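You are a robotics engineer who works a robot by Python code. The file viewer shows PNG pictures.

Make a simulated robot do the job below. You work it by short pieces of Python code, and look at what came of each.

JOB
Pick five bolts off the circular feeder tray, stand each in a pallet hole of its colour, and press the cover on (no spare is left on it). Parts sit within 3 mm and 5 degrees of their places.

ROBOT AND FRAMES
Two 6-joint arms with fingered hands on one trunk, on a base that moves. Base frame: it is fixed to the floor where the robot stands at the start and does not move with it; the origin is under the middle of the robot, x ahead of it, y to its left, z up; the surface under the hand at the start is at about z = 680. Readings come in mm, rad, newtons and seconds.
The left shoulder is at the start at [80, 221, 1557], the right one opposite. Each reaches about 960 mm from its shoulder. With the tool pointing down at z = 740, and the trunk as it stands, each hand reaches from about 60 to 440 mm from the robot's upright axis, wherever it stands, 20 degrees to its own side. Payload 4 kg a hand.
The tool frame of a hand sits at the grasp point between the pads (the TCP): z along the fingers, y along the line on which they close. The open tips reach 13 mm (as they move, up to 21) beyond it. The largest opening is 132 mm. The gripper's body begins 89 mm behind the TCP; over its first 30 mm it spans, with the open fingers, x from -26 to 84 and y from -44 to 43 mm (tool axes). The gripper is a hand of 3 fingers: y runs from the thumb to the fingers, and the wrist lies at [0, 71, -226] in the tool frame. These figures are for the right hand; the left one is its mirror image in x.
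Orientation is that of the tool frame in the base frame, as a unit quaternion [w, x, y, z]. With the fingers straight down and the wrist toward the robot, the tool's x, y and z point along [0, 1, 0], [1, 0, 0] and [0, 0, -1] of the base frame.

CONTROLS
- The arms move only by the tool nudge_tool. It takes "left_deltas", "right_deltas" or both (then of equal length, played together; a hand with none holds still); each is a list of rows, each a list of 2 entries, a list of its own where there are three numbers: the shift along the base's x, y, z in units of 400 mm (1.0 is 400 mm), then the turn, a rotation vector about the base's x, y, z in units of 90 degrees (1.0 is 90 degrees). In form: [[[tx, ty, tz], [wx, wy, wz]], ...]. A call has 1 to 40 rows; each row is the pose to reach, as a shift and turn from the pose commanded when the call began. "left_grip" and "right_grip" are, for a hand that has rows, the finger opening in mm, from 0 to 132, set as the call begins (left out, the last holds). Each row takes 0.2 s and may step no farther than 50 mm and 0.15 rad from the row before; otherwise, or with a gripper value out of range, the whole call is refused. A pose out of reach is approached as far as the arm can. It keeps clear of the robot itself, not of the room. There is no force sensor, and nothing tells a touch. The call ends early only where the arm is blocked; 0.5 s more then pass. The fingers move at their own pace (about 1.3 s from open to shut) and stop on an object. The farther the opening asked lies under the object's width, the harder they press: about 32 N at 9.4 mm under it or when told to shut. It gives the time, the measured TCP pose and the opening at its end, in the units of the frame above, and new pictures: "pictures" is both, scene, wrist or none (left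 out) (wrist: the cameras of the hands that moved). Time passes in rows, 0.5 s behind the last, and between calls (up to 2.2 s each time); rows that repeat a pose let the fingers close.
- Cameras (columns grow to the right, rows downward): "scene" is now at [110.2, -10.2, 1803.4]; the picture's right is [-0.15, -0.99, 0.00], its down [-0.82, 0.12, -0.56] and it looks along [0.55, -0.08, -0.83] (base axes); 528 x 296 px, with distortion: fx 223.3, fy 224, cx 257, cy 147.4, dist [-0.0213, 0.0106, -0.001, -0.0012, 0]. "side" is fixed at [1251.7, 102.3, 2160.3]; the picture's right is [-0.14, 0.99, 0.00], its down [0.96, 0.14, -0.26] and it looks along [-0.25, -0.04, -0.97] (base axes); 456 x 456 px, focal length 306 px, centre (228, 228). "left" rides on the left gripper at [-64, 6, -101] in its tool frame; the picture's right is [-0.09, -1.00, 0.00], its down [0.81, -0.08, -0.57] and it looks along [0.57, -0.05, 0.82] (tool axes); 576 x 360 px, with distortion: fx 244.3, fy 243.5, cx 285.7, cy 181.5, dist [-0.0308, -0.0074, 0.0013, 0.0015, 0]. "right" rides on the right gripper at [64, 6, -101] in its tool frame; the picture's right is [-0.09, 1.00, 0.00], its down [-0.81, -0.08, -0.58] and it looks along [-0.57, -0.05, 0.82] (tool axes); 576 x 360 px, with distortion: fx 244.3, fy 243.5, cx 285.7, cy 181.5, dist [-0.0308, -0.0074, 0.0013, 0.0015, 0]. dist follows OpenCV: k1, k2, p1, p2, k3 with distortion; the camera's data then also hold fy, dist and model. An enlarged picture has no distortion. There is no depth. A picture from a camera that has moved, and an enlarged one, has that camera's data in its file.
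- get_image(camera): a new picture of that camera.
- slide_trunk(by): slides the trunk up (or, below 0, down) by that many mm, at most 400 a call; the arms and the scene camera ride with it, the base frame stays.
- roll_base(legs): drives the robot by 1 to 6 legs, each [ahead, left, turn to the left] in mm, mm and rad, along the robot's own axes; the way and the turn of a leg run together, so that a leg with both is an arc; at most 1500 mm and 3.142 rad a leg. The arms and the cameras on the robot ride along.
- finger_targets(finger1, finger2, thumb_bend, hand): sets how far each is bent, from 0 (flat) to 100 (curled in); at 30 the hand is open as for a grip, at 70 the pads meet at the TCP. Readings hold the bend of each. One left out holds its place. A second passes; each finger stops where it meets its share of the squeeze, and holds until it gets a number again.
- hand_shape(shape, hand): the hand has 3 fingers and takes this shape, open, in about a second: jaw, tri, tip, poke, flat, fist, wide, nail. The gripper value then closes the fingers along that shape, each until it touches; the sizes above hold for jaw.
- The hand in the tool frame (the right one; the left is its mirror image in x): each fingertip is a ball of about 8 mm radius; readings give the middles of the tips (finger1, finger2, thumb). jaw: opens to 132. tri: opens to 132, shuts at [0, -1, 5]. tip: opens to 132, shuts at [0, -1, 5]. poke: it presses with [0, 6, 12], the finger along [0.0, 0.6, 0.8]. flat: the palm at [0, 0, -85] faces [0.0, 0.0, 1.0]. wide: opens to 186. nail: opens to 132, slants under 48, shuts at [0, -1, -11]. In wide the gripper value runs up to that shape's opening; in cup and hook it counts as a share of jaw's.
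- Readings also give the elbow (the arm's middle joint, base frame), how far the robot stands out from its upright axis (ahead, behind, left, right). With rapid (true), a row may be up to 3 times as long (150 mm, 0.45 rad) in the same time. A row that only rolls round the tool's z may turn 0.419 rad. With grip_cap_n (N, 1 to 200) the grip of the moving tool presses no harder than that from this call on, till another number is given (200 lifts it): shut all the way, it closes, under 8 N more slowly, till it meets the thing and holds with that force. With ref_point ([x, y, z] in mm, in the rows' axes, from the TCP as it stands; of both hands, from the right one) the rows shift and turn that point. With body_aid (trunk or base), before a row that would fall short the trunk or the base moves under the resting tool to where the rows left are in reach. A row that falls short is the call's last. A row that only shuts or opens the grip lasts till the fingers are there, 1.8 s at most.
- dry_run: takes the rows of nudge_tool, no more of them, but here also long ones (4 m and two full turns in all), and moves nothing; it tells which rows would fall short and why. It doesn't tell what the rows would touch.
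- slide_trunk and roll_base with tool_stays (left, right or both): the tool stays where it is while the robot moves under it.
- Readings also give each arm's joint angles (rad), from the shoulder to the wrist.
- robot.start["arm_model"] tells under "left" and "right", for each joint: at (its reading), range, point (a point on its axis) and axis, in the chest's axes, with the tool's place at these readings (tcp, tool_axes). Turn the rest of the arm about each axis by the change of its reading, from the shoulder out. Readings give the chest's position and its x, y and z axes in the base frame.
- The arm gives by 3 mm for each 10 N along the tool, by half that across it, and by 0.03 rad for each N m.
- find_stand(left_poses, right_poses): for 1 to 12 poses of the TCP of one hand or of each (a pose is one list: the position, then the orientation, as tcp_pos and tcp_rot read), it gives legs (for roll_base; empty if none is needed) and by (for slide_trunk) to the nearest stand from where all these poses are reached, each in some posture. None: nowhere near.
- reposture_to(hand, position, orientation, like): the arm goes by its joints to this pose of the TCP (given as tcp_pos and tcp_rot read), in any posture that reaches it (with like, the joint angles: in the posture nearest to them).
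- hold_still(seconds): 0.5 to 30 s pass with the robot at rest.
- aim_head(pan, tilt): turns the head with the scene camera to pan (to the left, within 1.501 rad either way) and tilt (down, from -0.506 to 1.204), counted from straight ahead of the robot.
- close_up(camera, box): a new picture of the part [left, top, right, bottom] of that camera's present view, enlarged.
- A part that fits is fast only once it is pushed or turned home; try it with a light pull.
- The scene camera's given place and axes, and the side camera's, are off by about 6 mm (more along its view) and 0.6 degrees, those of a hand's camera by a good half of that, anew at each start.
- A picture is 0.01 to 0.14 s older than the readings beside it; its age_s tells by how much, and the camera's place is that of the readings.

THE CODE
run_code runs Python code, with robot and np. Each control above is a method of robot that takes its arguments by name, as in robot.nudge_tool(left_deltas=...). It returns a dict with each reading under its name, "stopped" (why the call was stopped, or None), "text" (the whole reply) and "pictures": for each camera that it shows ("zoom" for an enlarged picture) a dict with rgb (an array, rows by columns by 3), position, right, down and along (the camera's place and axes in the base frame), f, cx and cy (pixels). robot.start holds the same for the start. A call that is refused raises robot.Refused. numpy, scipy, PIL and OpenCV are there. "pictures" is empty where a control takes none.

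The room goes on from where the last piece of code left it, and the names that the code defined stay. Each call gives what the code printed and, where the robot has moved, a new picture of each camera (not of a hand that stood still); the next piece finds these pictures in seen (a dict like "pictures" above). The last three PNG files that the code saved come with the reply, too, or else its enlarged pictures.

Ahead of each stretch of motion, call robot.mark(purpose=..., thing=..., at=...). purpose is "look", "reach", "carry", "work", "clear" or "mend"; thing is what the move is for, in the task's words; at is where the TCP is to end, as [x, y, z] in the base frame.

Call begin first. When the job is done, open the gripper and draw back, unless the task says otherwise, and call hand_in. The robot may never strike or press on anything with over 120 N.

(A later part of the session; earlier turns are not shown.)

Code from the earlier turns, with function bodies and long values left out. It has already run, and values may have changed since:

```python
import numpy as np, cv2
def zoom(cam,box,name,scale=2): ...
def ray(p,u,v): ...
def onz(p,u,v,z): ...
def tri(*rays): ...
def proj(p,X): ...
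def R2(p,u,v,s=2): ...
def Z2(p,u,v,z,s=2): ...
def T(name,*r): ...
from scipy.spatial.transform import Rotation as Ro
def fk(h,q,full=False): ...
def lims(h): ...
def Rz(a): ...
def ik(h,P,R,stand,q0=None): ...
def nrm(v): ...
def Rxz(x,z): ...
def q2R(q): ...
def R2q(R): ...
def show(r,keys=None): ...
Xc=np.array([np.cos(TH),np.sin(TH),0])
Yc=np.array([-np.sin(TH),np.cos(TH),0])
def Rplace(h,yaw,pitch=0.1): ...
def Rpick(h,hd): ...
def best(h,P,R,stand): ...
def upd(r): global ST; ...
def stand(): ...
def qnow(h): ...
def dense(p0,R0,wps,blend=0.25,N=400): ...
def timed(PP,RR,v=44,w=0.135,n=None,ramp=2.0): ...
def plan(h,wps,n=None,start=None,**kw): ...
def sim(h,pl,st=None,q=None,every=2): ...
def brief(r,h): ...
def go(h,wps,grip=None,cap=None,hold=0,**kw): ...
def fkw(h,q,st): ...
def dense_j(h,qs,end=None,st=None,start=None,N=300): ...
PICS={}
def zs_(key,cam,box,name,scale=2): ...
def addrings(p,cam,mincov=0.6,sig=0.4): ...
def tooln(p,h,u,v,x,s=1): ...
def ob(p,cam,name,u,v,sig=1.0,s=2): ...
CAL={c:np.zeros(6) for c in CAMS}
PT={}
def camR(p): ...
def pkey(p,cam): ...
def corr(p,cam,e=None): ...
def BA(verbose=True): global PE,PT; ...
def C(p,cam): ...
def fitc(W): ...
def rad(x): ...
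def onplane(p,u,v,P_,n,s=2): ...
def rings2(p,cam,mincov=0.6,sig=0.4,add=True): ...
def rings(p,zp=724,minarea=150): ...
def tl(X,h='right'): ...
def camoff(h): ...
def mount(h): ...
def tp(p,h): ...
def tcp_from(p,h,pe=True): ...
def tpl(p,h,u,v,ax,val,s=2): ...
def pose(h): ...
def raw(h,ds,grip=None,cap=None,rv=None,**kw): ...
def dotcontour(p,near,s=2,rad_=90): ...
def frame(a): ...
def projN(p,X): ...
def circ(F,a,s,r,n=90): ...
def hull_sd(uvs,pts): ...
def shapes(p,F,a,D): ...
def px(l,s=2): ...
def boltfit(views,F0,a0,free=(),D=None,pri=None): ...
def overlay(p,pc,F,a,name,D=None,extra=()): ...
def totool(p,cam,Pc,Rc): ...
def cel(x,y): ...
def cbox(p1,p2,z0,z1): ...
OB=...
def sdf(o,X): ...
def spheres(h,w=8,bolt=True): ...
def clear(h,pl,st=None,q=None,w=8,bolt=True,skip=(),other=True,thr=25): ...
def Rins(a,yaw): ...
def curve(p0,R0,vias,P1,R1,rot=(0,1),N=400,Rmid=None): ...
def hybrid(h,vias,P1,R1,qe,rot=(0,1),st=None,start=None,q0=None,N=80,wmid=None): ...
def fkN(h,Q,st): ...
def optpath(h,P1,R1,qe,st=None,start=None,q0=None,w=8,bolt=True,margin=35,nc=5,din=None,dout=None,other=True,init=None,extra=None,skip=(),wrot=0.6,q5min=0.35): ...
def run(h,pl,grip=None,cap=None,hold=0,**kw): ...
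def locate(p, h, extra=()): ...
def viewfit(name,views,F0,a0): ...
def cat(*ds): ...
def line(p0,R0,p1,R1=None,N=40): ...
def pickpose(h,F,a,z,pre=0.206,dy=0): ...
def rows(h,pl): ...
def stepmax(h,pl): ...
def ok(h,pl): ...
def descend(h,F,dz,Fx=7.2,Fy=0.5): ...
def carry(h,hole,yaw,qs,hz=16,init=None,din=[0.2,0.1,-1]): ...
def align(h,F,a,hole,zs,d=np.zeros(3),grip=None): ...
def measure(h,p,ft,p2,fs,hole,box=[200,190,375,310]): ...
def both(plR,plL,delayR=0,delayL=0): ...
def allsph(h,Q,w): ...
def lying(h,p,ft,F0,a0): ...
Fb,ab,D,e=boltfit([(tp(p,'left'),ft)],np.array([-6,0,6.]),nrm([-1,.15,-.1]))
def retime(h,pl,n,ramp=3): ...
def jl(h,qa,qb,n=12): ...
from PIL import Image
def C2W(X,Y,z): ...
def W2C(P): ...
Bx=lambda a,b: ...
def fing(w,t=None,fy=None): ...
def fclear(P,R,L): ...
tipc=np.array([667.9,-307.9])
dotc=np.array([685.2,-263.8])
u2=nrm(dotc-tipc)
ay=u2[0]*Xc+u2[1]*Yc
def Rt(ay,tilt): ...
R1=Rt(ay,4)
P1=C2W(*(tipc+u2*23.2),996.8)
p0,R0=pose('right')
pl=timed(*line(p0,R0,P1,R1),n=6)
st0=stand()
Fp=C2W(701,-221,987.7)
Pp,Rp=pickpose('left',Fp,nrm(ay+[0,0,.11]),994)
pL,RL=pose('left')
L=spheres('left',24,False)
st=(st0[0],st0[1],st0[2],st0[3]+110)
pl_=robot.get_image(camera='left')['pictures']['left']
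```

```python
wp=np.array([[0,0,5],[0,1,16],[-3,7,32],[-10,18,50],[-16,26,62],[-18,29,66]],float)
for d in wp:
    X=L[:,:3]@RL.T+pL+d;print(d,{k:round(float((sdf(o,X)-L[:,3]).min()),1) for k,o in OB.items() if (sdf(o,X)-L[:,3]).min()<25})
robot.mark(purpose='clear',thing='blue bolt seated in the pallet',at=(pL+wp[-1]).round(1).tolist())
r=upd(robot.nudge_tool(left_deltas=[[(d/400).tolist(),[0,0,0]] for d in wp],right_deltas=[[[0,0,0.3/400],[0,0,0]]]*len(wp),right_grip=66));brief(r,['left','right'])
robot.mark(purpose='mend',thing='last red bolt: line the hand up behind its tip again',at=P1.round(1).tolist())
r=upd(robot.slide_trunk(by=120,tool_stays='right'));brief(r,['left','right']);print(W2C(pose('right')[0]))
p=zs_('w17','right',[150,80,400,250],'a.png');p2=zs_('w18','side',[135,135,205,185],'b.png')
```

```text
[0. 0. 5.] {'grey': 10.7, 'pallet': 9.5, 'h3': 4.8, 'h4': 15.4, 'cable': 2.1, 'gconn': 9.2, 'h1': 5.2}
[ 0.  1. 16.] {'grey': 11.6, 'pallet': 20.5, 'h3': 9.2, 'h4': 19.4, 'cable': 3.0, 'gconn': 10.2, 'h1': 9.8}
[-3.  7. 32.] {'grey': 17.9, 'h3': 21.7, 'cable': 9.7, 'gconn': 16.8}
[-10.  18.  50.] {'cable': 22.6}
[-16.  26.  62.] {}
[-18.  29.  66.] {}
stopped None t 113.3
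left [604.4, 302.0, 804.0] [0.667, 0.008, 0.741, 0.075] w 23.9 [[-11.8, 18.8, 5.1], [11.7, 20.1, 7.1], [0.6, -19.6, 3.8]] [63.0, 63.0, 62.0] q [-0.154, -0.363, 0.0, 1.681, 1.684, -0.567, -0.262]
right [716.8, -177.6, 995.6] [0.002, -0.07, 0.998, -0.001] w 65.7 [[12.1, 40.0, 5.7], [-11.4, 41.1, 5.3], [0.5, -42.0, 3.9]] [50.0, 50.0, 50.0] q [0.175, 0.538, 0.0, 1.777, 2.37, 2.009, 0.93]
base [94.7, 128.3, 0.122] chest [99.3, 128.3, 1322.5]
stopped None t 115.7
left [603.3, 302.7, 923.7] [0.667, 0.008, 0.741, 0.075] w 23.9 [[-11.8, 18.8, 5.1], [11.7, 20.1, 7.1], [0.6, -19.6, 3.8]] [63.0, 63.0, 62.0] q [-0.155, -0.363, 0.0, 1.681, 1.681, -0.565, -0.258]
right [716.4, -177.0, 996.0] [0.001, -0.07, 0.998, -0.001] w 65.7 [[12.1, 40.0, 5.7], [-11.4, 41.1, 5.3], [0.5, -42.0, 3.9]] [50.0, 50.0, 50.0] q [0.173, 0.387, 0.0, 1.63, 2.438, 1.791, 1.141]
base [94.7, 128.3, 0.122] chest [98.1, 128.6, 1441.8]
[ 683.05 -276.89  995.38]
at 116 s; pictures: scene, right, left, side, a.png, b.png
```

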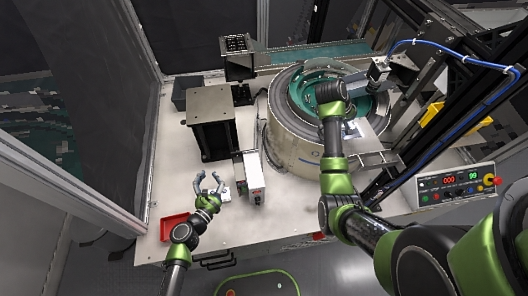

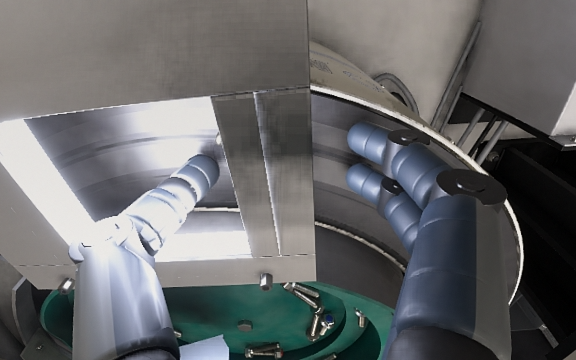

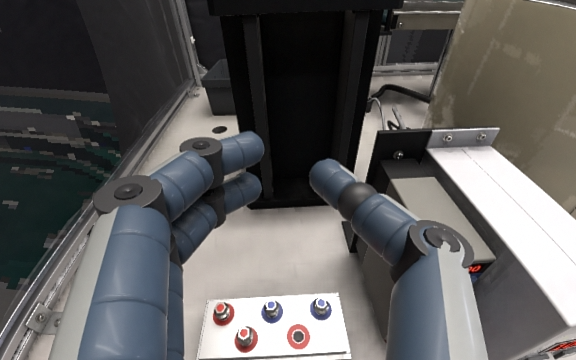

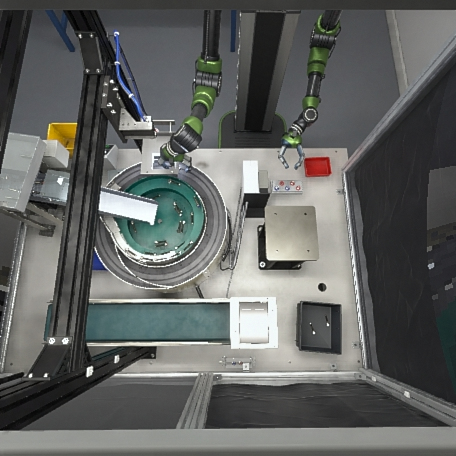

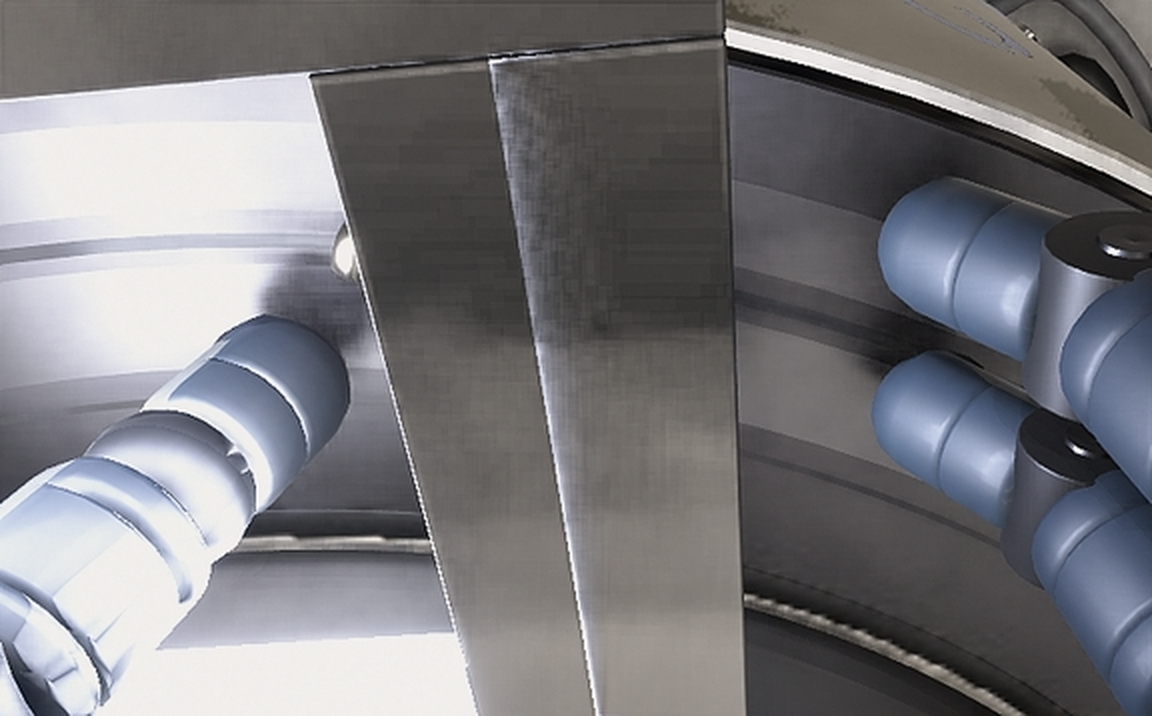

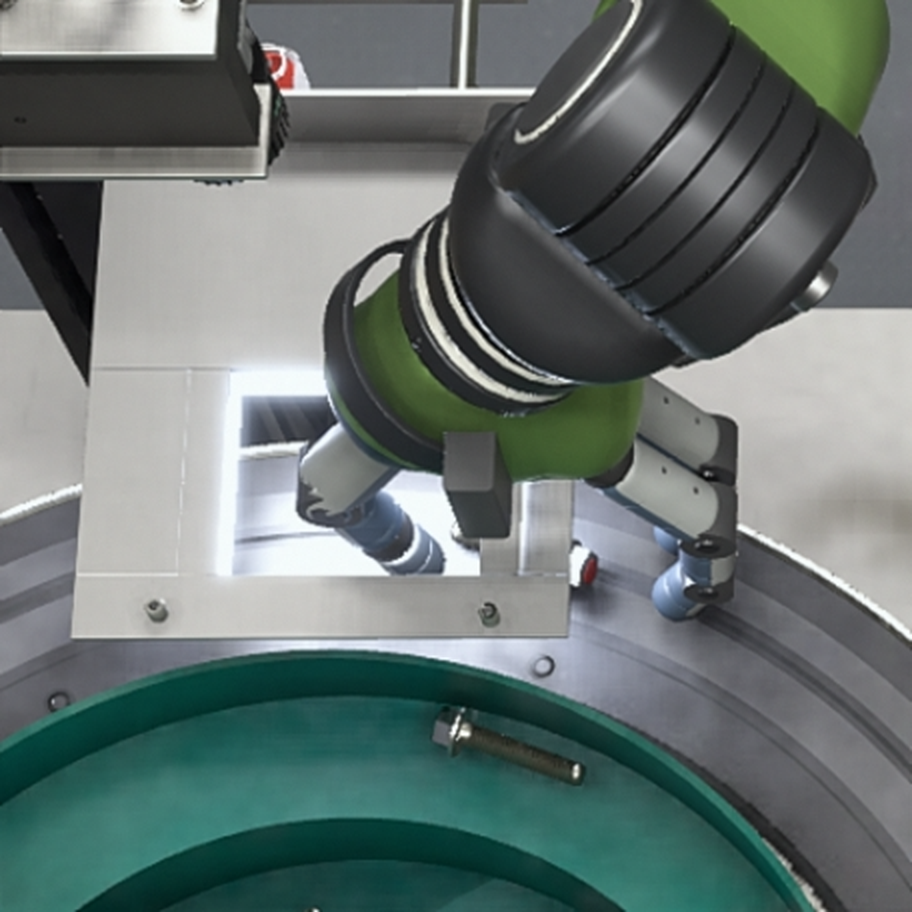

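```python
p0,R0=pose('right');pl=timed(*line(p0,R0,P1,R1),n=6)
if ok('right',pl):
    r=run('right',pl)
    print(W2C(pose('right')[0]),W2C(P1))
    p=zs_('w19','right',[150,80,400,250],'a.png');p2=zs_('w20','side',[135,135,205,185],'b.png')
```

```text
every row is in reach
stopped None t 117.3
right [711.0, -187.6, 996.6] [0.004, 0.114, 0.993, 0.035] w 65.7 [[12.1, 40.0, 5.7], [-11.4, 41.1, 5.3], [0.5, -42.0, 3.9]] [50.0, 50.0, 50.0] q [0.223, 0.442, 0.0, 1.562, 2.45, 1.99, 1.403]
base [94.7, 128.3, 0.122] chest [98.3, 128.5, 1441.7]
camtcp [ 710.48 -187.89  997.22] target [ 710.27 -186.99  996.8 ]
[ 676.45 -287.23  997.22] [ 676.37 -286.3   996.8 ]
at 117 s; pictures: scene, right, side, a.png, b.png
```

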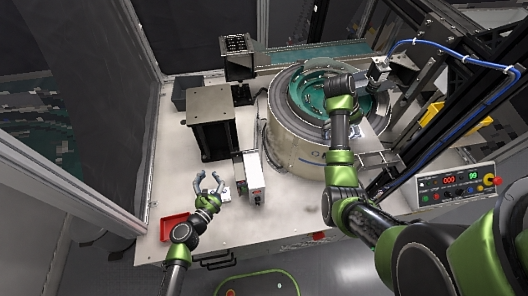

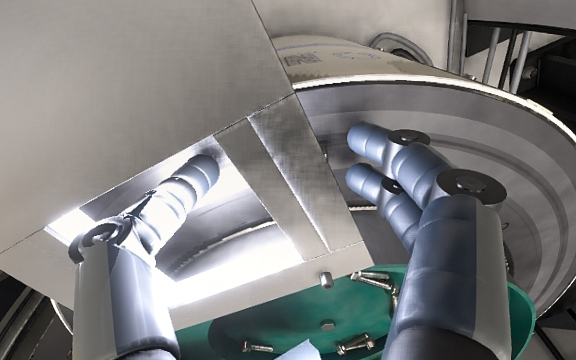

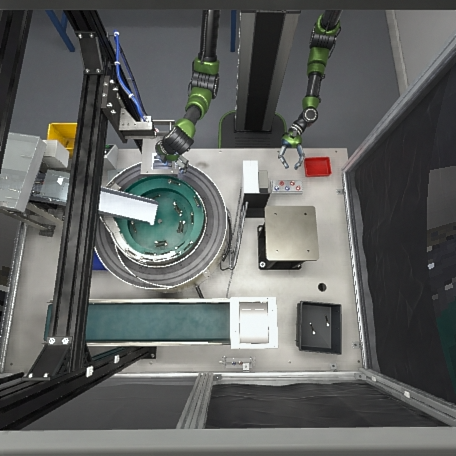

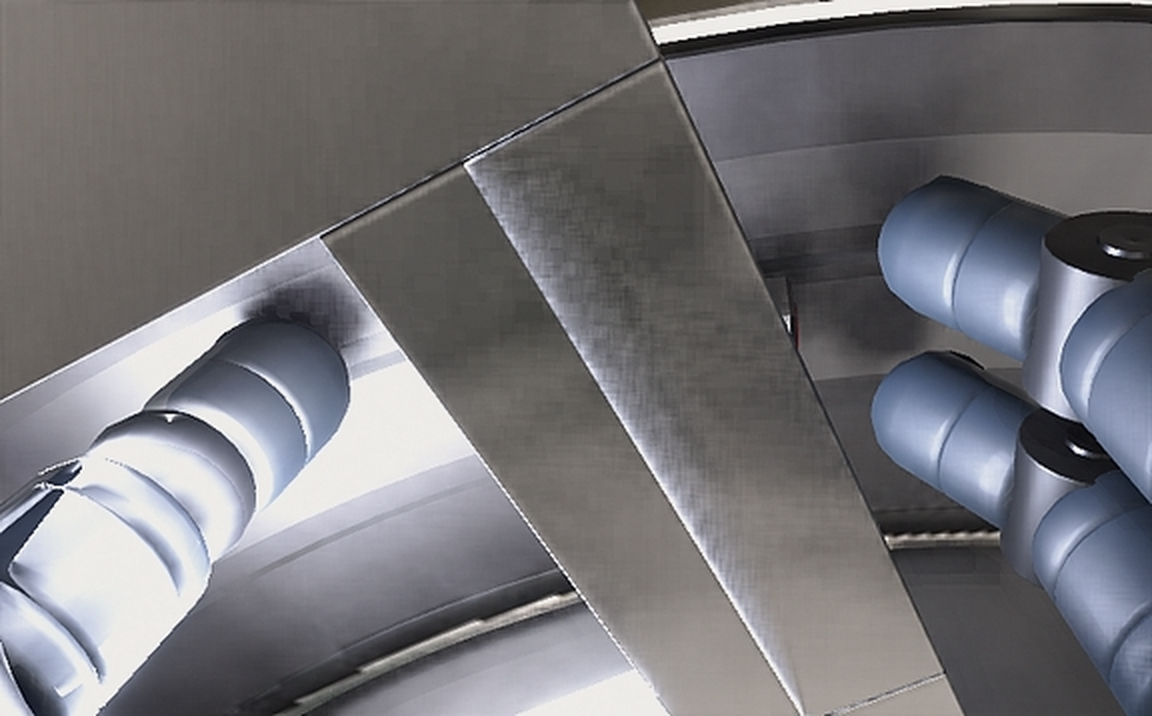

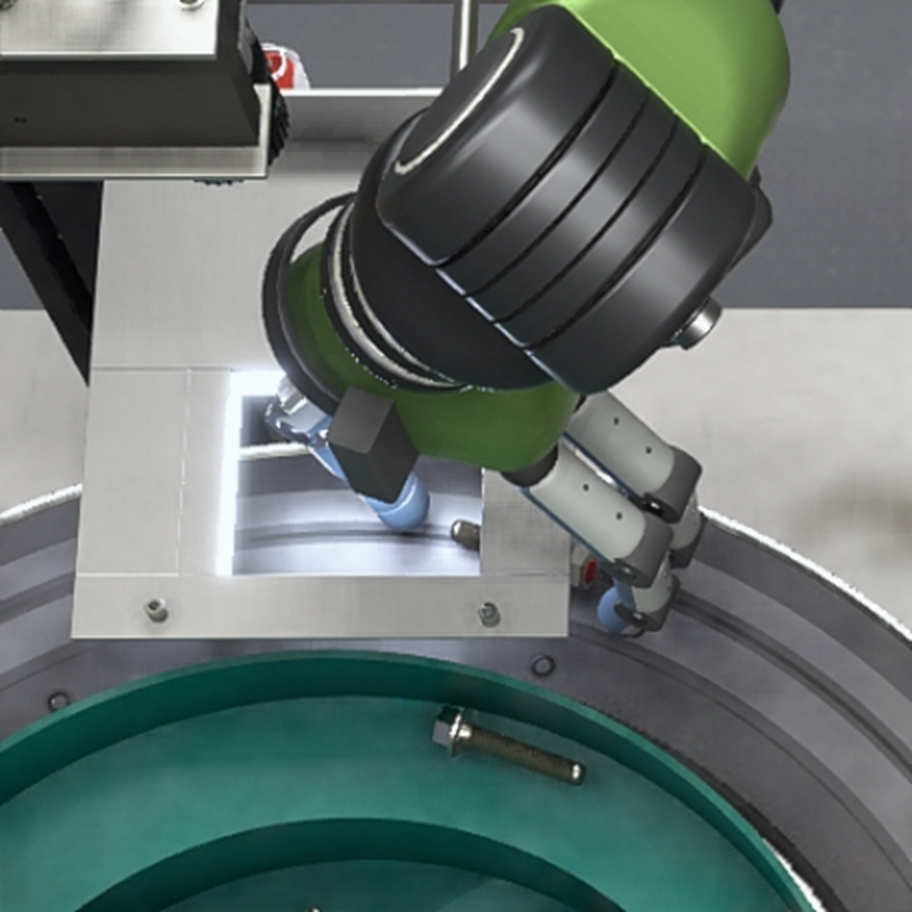

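```python
Pc,Rc=tcp_from(PICS['w19'],'right',False);a5=corr(PICS['w19'],'right',CAL['right']);b5=corr(PICS['w20'],'side',CAL['side'])
for nm,X in dict(tip_side=Z2(b5,454,529,983.3),tip_prev=C2W(*tipc,983.3),dot_side=Z2(b5,591,571,989),dot_hand=Z2(a5,796,329,989),thumb=tri(R2(a5,289,378),R2(b5,406,505))[0]).items(): print(nm,W2C(X),Rc.T@(X-Pc))
print(W2C(Pc+Rc@[.5,-42,3.9]),W2C(Pc+Rc@[.5,-32,3.9]))
for s,tl in[(0,4),(10,4),(18,5),(24,7),(26,9),(28,9)]:
    R_=Rt(ay,tl);T=C2W(*(tipc+u2*(s-6.5)),989.2);P_=T-R_@[0,-31.5,4];q,e,_=ik('right',P_,R_,stand(),qnow('right'));print(s,tl,W2C(P_),fclear(P_,R_,fing(45)),q,e)
```

```text
tip_side [ 667.84 -309.1   983.3 ] [  0.07 -24.43  12.22]
tip_prev [ 667.9 -307.9  983.3] [  0.45 -23.29  12.3 ]
dot_side [ 685.54 -263.8   989.  ] [ 0.04 24.49  9.97]
dot_hand [ 685.19 -264.68  989.  ] [ 0.05 23.54  9.91]
thumb [ 661.63 -323.98  988.01] [  0.45 -40.18   6.38]
[ 660.85 -325.82  990.36] [ 664.48 -316.53  991.06]
0 4 [ 676.9  -284.96  995.39] {'fr_p': 6.4, 'fr_pb': 19.6, 'fr_m': 22.7, 'fr_n': 7.0, 'fr_f': 19.9} [0.22 0.45 1.54 2.45 1.98 1.41] 4.3424847180284255e-13
10 4 [ 680.55 -275.65  995.39] {'fr_p': 15.5, 'fr_pb': 13.8, 'fr_m': 31.8, 'fr_n': 10.4, 'fr_f': 28.2} [0.2  0.45 1.53 2.45 1.99 1.43] 3.7507409511267724e-13
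18 5 [ 683.43 -268.31  995.93] {'fr_p': 12.7, 'fr_pb': 7.6, 'fr_m': 38.3, 'fr_n': 12.7, 'fr_f': 28.8} [0.2  0.45 1.53 2.47 2.   1.44] 4.269983899991304e-13
24 7 [ 685.53 -262.96  997.01] {'fr_p': 8.7, 'fr_pb': 3.1, 'fr_m': 42.3, 'fr_n': 14.1, 'fr_f': 26.9} [0.2  0.45 1.54 2.5  2.01 1.45] 5.923118422679904e-13
26 9 [ 686.15 -261.37  998.08] {'fr_p': 8.1, 'fr_pb': 2.1, 'fr_m': 42.6, 'fr_n': 14.0, 'fr_f': 26.5} [0.21 0.45 1.55 2.54 2.01 1.45] 2.3759218999765842e-12
28 9 [ 686.89 -259.5   998.08] {'fr_p': 6.4, 'fr_pb': 0.5, 'fr_m': 44.4, 'fr_n': 14.7, 'fr_f': 25.8} [0.21 0.45 1.55 2.54 2.01 1.45] 7.142200846766622e-11
at 117 s; pictures: none, as the robot has not moved
```

```python
p0,R0=pose('right');PPs=[];RRs=[]
for s,tl in[(-2,4),(-1.5,4),(1,4),(5,4),(10,4),(15,4.5),(19.5,5.5),(23,7),(25.5,8.3),(26,8.5)]:
    R_=Rt(ay,tl);T=C2W(*(tipc+u2*(s-6.5)),989.2);PPs.append(T-R_@[0,-31.5,4]);RRs.append(R_)
PPs[0][2]+=0.9
pl=(np.array(PPs),Ro.from_matrix(RRs));print([W2C(p).round(1) for p in PPs],W2C(p0))
robot.mark(purpose='work',thing='last red bolt: slide it out from under the light frame',at=PPs[-1].round(1).tolist())
if ok('right',pl):
    r=run('right',pl,grip=46)
    print(W2C(pose('right')[0]))
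    p=zs_('w21','right',[195,110,395,235],'a.png');p2=zs_('w22','side',[155,150,200,195],'b.png')
```

```text
[array([ 676.2, -286.8,  996.3]), array([ 676.4, -286.4,  995.4]), array([ 677.3, -284. ,  995.4]), array([ 678.7, -280.3,  995.4]), array([ 680.6, -275.6,  995.4]), array([ 682.4, -271. ,  995.7]), array([ 684. , -267. ,  996.2]), array([ 685.2, -263.9,  997. ]), array([ 686. , -261.7,  997.7]), array([ 686.2, -261.3,  997.8])] [ 676.45 -287.23  997.22]
every row is in reach
stopped None t 119.9
right [717.8, -162.2, 998.7] [0.011, 0.114, 0.991, 0.067] w 46.8 [[12.9, 31.5, 4.8], [-12.0, 31.4, 6.3], [0.0, -31.5, 4.6]] [56.0, 56.0, 56.0] q [0.202, 0.449, 0.0, 1.566, 2.517, 2.014, 1.449]
base [94.7, 128.3, 0.122] chest [98.1, 128.9, 1440.6]
camtcp [ 716.51 -161.89  997.95] target [ 716.42 -160.84  997.81]
[ 686.12 -262.35  997.95]
at 120 s; pictures: scene, right, side, a.png, b.png
```

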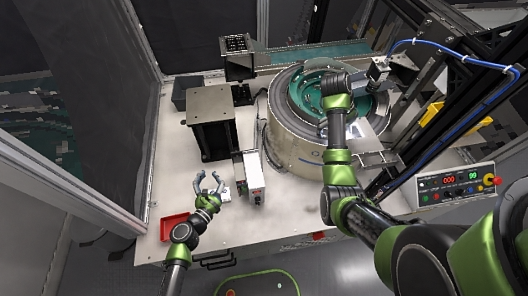

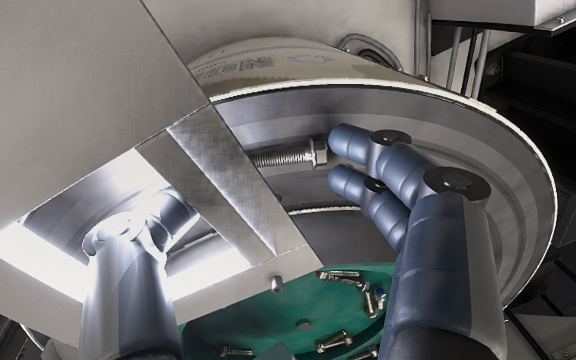

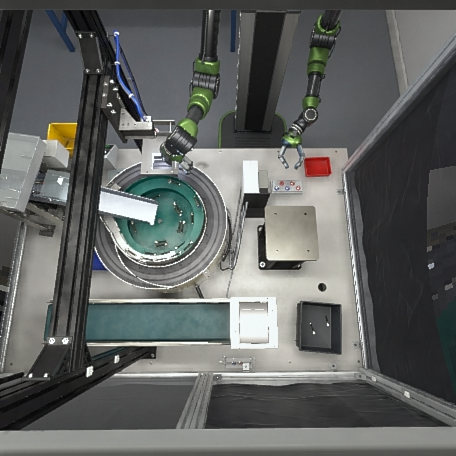

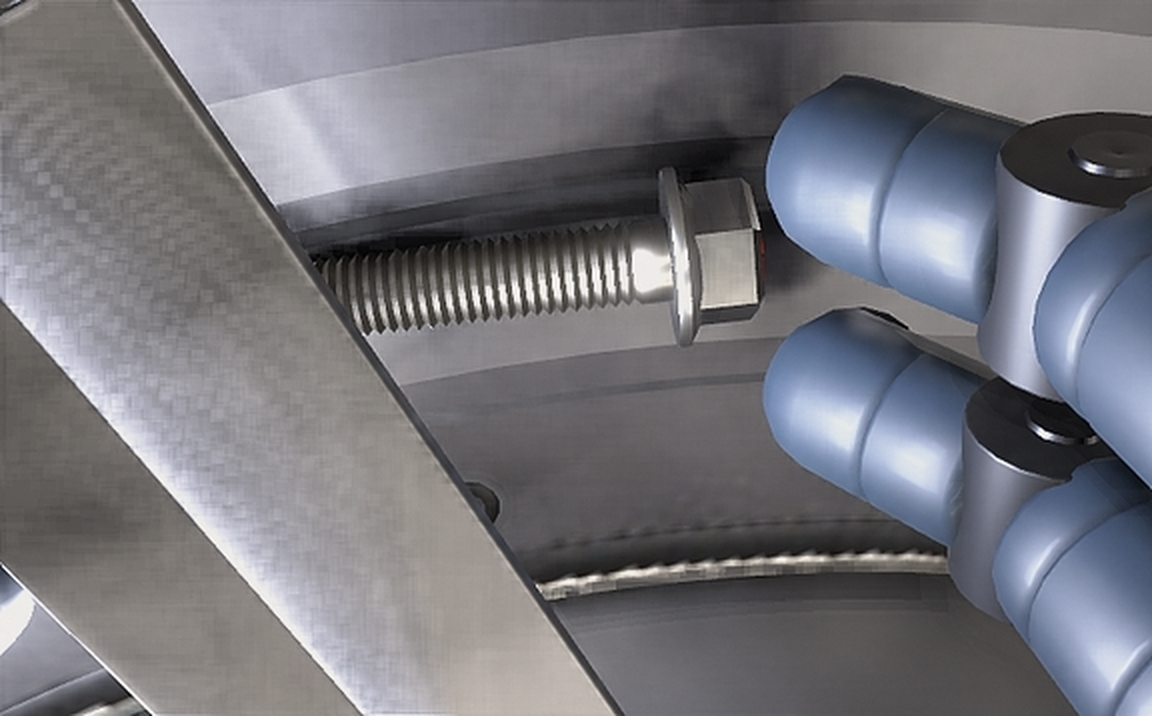

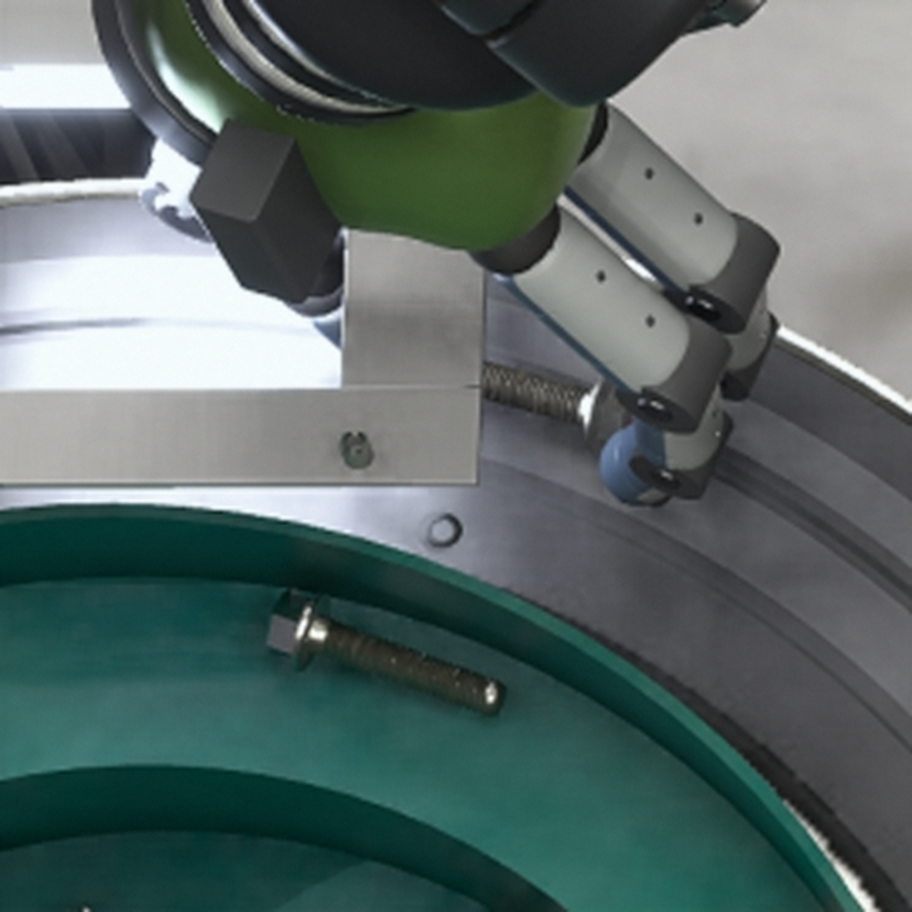

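```python
a6=corr(PICS['w21'],'right',CAL['right']);b6=corr(PICS['w22'],'side',CAL['side'])
ft=dict(fl=px([(667,168),(659,185),(660,210),(673,310),(678,338),(686,346)]),sh=px([(352,254),(420,245),(500,235),(590,224),(640,217),(380,333),(450,324),(520,316),(600,307),(650,302)]))
fs=dict(sh=px([(490,364),(530,374),(570,384),(490,397),(530,408),(570,419)]))
pri=lambda F,a,d:np.r_[(F[2]-987.9)*1.2,(a[2]-0.11)*100]
for vs in([(a6,ft)],[(a6,ft),(b6,fs)]):
    F,ax,D,e=boltfit(vs,C2W(690,-247,988),nrm(ay+[0,0,.11]),pri=pri);print(W2C(F),W2C(ax),np.degrees(np.arctan2(ax@Xc,ax@Yc)),e,W2C(F-40*ax))
print(W2C(Z2(a6,762,248,989)))
F0_,a0_=F,ax
def pick_cl(F,a,pre,lean=0,w=25):
    P_,R_=pickpose('left',F,a,994,pre);
    if lean:
        k=np.cross([0,0,1.],nrm([a[0],a[1],0]));G=Ro.from_rotvec(k*np.radians(lean)).as_matrix();P_=F+G@(P_-F);R_=G@R_
    L=fing(w);L[:,0]*=-1;o={}
    for dz in(0,8,16,24):
        for k_,v in fclear(P_+[0,0,dz],R_,L).items():o[k_]=min(o.get(k_,99),v)
    return o['fr_p']
for adv in(0,4,8,12,20,26):
    print(adv,[(pre,lean,pick_cl(F+adv*nrm([ax[0],ax[1],0]),ax,pre,lean)) for pre in(0.206,0.1,0,-0.1) for lean in(0,5)])
```

```text
[ 690.82 -247.27  987.88] [0.31 0.94 0.13] 18.24524162426739 1.607207101495898 [ 678.41 -284.94  982.73]
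[ 690.82 -247.28  987.88] [0.31 0.94 0.13] 18.308498755560468 1.5588786801916508 [ 678.36 -284.94  982.77]
[ 694.31 -238.24  989.  ]
0 [(0.206, 0, -11.8), (0.206, 5, -11.1), (0.1, 0, -11.0), (0.1, 5, -11.0), (0, 0, -10.4), (0, 5, -10.0), (-0.1, 0, -9.3), (-0.1, 5, -7.2)]
4 [(0.206, 0, -11.8), (0.206, 5, -11.1), (0.1, 0, -10.4), (0.1, 5, -9.7), (0, 0, -8.6), (0, 5, -6.5), (-0.1, 0, -5.4), (-0.1, 5, -3.3)]
8 [(0.206, 0, -10.9), (0.206, 5, -9.7), (0.1, 0, -8.2), (0.1, 5, -6.0), (0, 0, -4.8), (0, 5, -2.6), (-0.1, 0, -1.4), (-0.1, 5, 0.6)]
12 [(0.206, 0, -8.6), (0.206, 5, -5.8), (0.1, 0, -4.6), (0.1, 5, -2.0), (0, 0, -0.8), (0, 5, 1.4), (-0.1, 0, 2.6), (-0.1, 5, 4.6)]
20 [(0.206, 0, -1.5), (0.206, 5, 2.0), (0.1, 0, 3.0), (0.1, 5, 6.0), (0, 0, 7.1), (0, 5, 9.3), (-0.1, 0, 10.6), (-0.1, 5, 12.4)]
26 [(0.206, 0, 4.1), (0.206, 5, 7.7), (0.1, 0, 8.6), (0.1, 5, 12.0), (0, 0, 12.9), (0, 5, 15.3), (-0.1, 0, 16.6), (-0.1, 5, 18.3)]
at 120 s; pictures: none, as the robot has not moved
```

```python
ay2=nrm([ax[0],ax[1],0]);pd_=nrm(np.sin(np.radians(15))*Xc+np.cos(np.radians(15))*Yc)
fm=np.array([0.3,40.7,5.5]);p0,R0=pose('right');v0=p0+R0@fm;print('now s',(v0-F)@ay2,'lat',(v0-F)@np.cross(ay2,[0,0,1]),v0[2])
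wps=[(23,1001,7),(19,1005,3),(11,1008,-2),(2,1008.5,-6),(-6,1007.5,-8),(-11,1003.5,-8),(-13.5,997.5,-6),(-14,992.5,-4),(-13.5,990.8,-3)]
PPs=[];RRs=[]
for s,z,tl in wps:
    R_=Rt(ay2,tl);V=F+ay2*s;V[2]=z;PPs.append(V-R_@fm);RRs.append(R_)
for d_,f_ in[(3,.1),(9,.3),(17,.55),(25,.8),(32,.95),(35,1)]:
    R_=Rt(nrm(ay2*(1-f_)+pd_*f_),-3);PPs.append(V+pd_*d_-R_@fm);RRs.append(R_)
pl=(np.array(PPs),Ro.from_matrix(RRs))
for p,R in zip(PPs,RRs): print(W2C(p).round(1),W2C(p+R@[0,-42,4.4]).round(1),fclear(p,R,fing(66)))
Q=clear('right',pl,w=66,bolt=False,skip=('frame','bar'),thr=50);print(Q[:,4]);ok('right',pl)
```

```text
now s 25.241906976567165 lat 2.260659447419963 997.9634854698572
[ 685.4 -264.5 1001.5] [ 672.5 -303.6  992. ] {'fr_p': 15.2, 'fr_pb': 10.5, 'fr_m': 36.9, 'fr_n': 16.8, 'fr_f': 26.7}
[ 684.2 -268.2 1008.4] [ 671.1 -307.8 1001.8] {'fr_p': 14.9, 'fr_pb': 10.0, 'fr_m': 39.3, 'fr_n': 19.0, 'fr_f': 27.2}
[ 681.8 -275.4 1014.9] [ 668.6 -315.4 1012. ] {'fr_p': 17.8, 'fr_pb': 15.1, 'fr_m': 38.9, 'fr_n': 18.4, 'fr_f': 29.3}
[ 679.2 -283.4 1018.2] [ 665.9 -323.5 1018.2] {'fr_p': 13.4, 'fr_pb': 23.1, 'fr_m': 33.7, 'fr_n': 17.0, 'fr_f': 25.3}
[ 676.8 -290.6 1018.6] [ 663.5 -330.7 1020.1] {'fr_p': 7.4, 'fr_pb': 17.8, 'fr_m': 27.6, 'fr_n': 15.3, 'fr_f': 18.3}
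[ 675.2 -295.4 1014.6] [ 662.  -335.4 1016.1] {'fr_p': 5.2, 'fr_pb': 14.6, 'fr_m': 22.2, 'fr_n': 12.9, 'fr_f': 15.6}
[ 674.3 -298.1 1007.2] [ 661.1 -338.2 1007.2] {'fr_p': 3.8, 'fr_pb': 15.2, 'fr_m': 17.5, 'fr_n': 11.0, 'fr_f': 16.0}
[ 674.1 -298.8 1000.8] [ 660.8 -338.9  999.4] {'fr_p': 3.8, 'fr_pb': 16.5, 'fr_m': 14.2, 'fr_n': 9.8, 'fr_f': 17.1}
[ 674.2 -298.5  998.4] [ 660.9 -338.5  996.2] {'fr_p': 4.0, 'fr_pb': 17.4, 'fr_m': 13.0, 'fr_n': 9.3, 'fr_f': 18.0}
[ 675.2 -295.7  998.4] [ 662.2 -335.8  996.2] {'fr_p': 6.9, 'fr_pb': 20.1, 'fr_m': 15.6, 'fr_n': 10.5, 'fr_f': 20.5}
[ 677.2 -290.   998.4] [ 664.6 -330.3  996.2] {'fr_p': 12.8, 'fr_pb': 25.6, 'fr_m': 20.9, 'fr_n': 13.1, 'fr_f': 25.9}
[ 679.8 -282.5  998.4] [ 667.8 -322.9  996.2] {'fr_p': 20.5, 'fr_pb': 25.6, 'fr_m': 27.9, 'fr_n': 16.4, 'fr_f': 30.0}
[ 682.4 -274.9  998.4] [ 671.1 -315.5  996.2] {'fr_p': 21.4, 'fr_pb': 18.5, 'fr_m': 34.9, 'fr_n': 19.7, 'fr_f': 26.7}
[ 684.6 -268.2  998.4] [ 673.6 -308.9  996.2] {'fr_p': 15.0, 'fr_pb': 12.1, 'fr_m': 41.2, 'fr_n': 22.2, 'fr_f': 24.1}
[ 685.5 -265.3  998.4] [ 674.6 -306.1  996.2] {'fr_p': 12.2, 'fr_pb': 9.4, 'fr_m': 43.9, 'fr_n': 23.2, 'fr_f': 23.1}
rows 15 ikerr 0.0 maxdq [0.02 0.01 0.01 0.1  0.01 0.02] qend [0.13 0.44 1.53 2.33 1.94 1.36]
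{'feeder': (3.8, 14, 0), 'bowl': (29.3, 7, 6), 'fbrk': (41.2, 8, 21), 'icam': (20.2, 0, 19), 'fs1': (20.5, 7, 5)}
[1.99 2.   1.99 1.98 1.97 1.95 1.94 1.94 1.93 1.93 1.93 1.93 1.93 1.94
 1.94]
every row is in reach
at 120 s; pictures: scene, side
```

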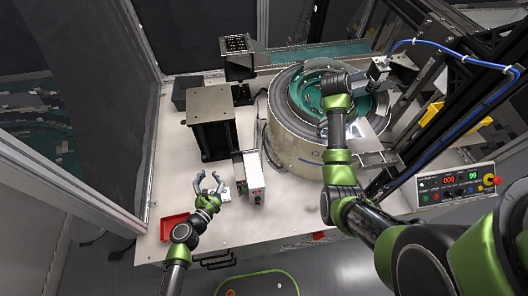

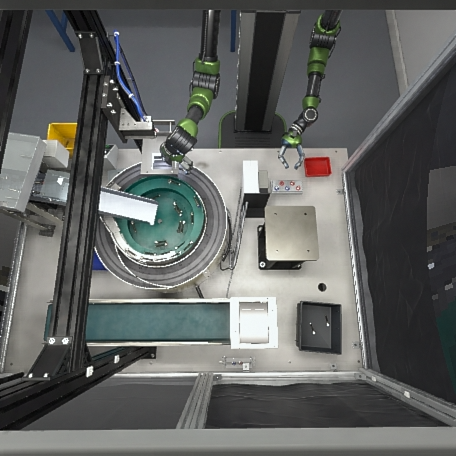

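```python
robot.mark(purpose='reach',thing='last red bolt: fingers behind its flange',at=PPs[8].round(1).tolist())
r=run('right',(pl[0][:9],pl[1][:9]),grip=66)
print(W2C(pose('right')[0]))
p=zs_('w23','right',[270,100,430,200],'a.png');p2=zs_('w24','side',[155,150,200,195],'b.png')
```

```text
stopped None t 122.2
right [713.2, -199.4, 998.0] [-0.002, 0.085, 0.996, -0.02] w 66.0 [[11.9, 41.6, 4.9], [-12.3, 41.6, 6.3], [0.3, -41.8, 3.3]] [50.0, 50.0, 50.0] q [0.197, 0.44, 0.0, 1.545, 2.342, 1.936, 1.349]
base [94.7, 128.3, 0.122] chest [99.1, 130.0, 1442.6]
camtcp [ 711.31 -198.77  996.41] target [ 709.85 -199.38  998.42]
[ 675.72 -298.11  996.41]
at 122 s; pictures: scene, right, side, a.png, b.png
```

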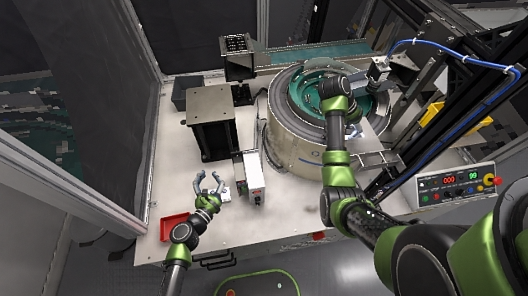

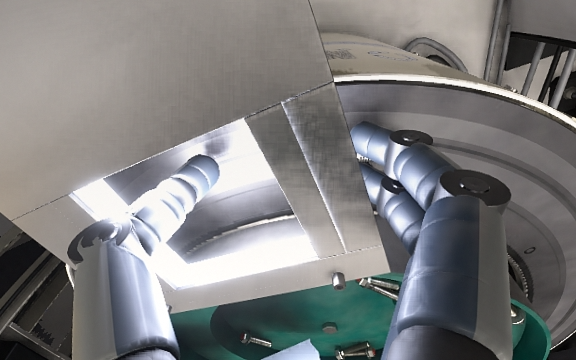

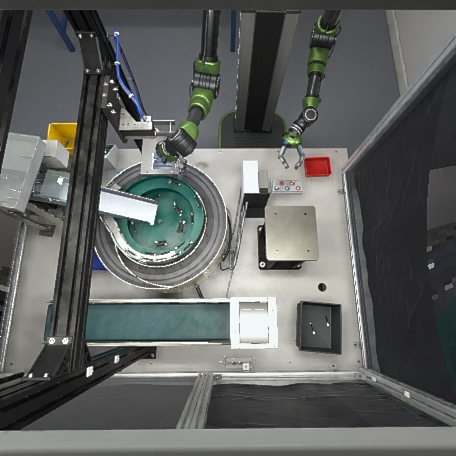

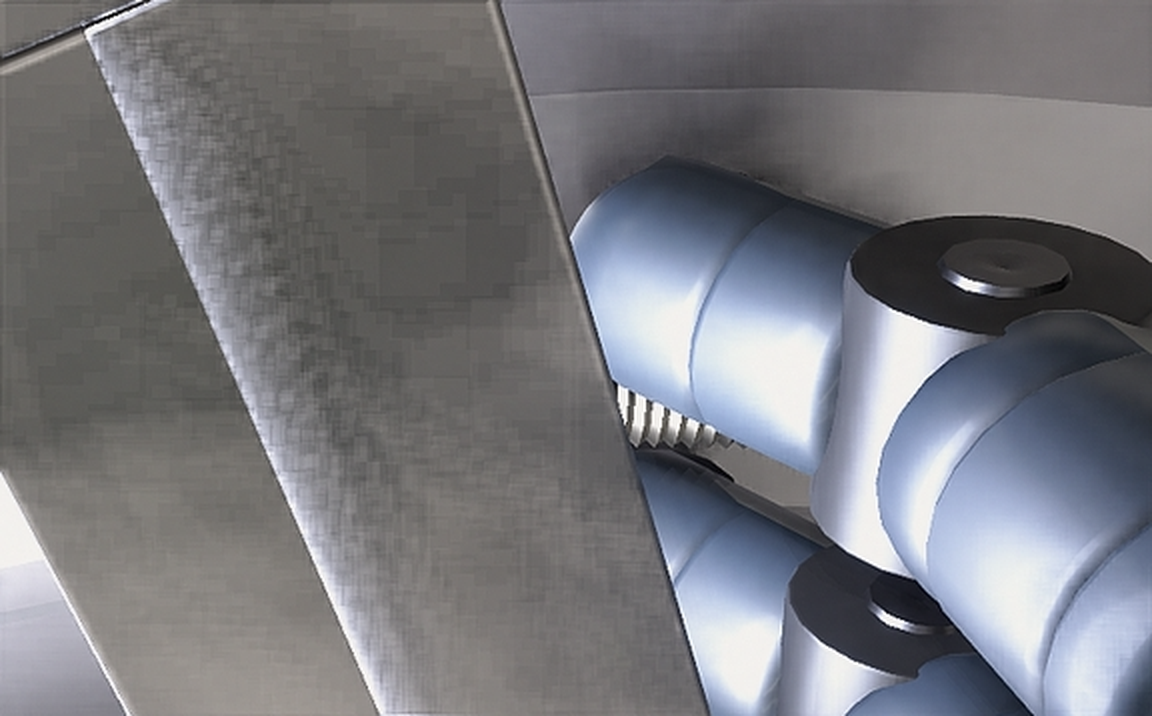

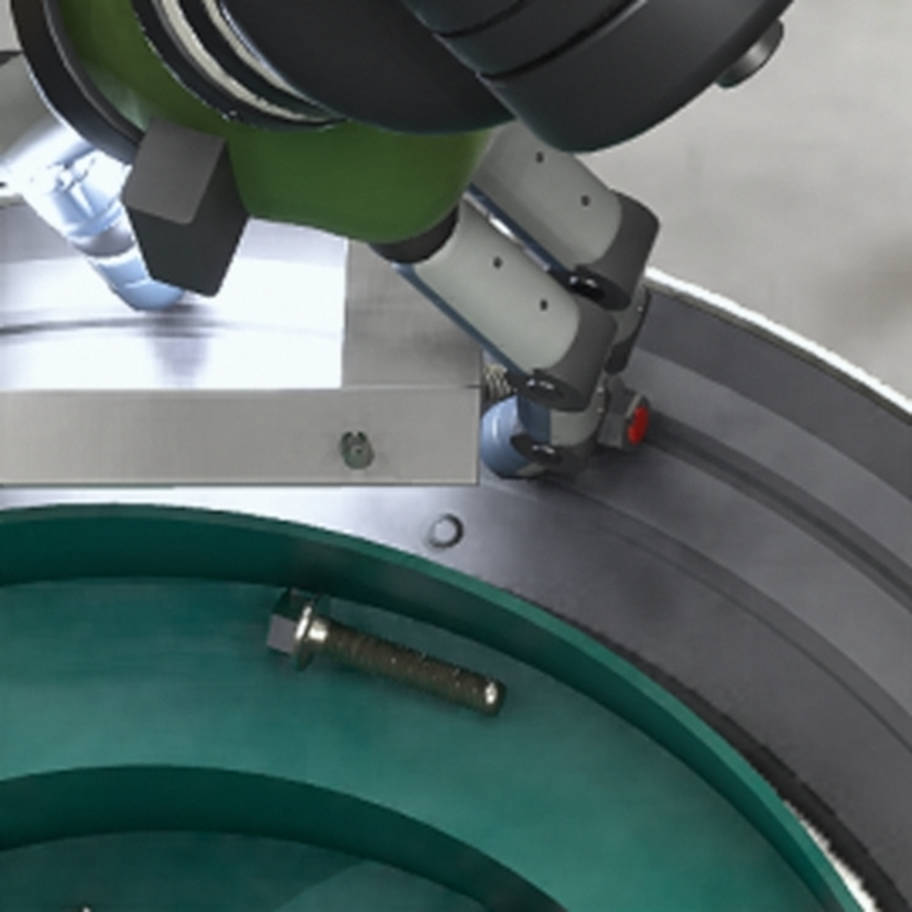

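```python
robot.mark(purpose='work',thing='last red bolt: draw it onto the open tray',at=PPs[-1].round(1).tolist())
r=run('right',(pl[0][9:]+[0.7,0,-0.8],pl[1][9:]))
print(W2C(pose('right')[0]))
p=zs_('w25','right',[240,90,420,202],'a.png');p2=zs_('w26','side',[160,150,205,195],'b.png');p3=zs_('w27','scene',[325,105,385,145],'c.png')
```

```text
stopped None t 124.0
right [717.3, -165.8, 998.0] [-0.004, 0.06, 0.998, -0.026] w 66.0 [[11.9, 41.6, 4.9], [-12.3, 41.6, 6.3], [0.3, -41.8, 3.3]] [50.0, 50.0, 50.0] q [0.127, 0.44, 0.0, 1.541, 2.327, 1.944, 1.358]
base [94.7, 128.3, 0.122] chest [99.1, 130.1, 1442.6]
camtcp [ 716.98 -165.98  997.77] target [ 717.01 -164.95  997.62]
[ 686.01 -266.46  997.77]
at 124 s; pictures: scene, right, side, a.png, b.png, c.png
```

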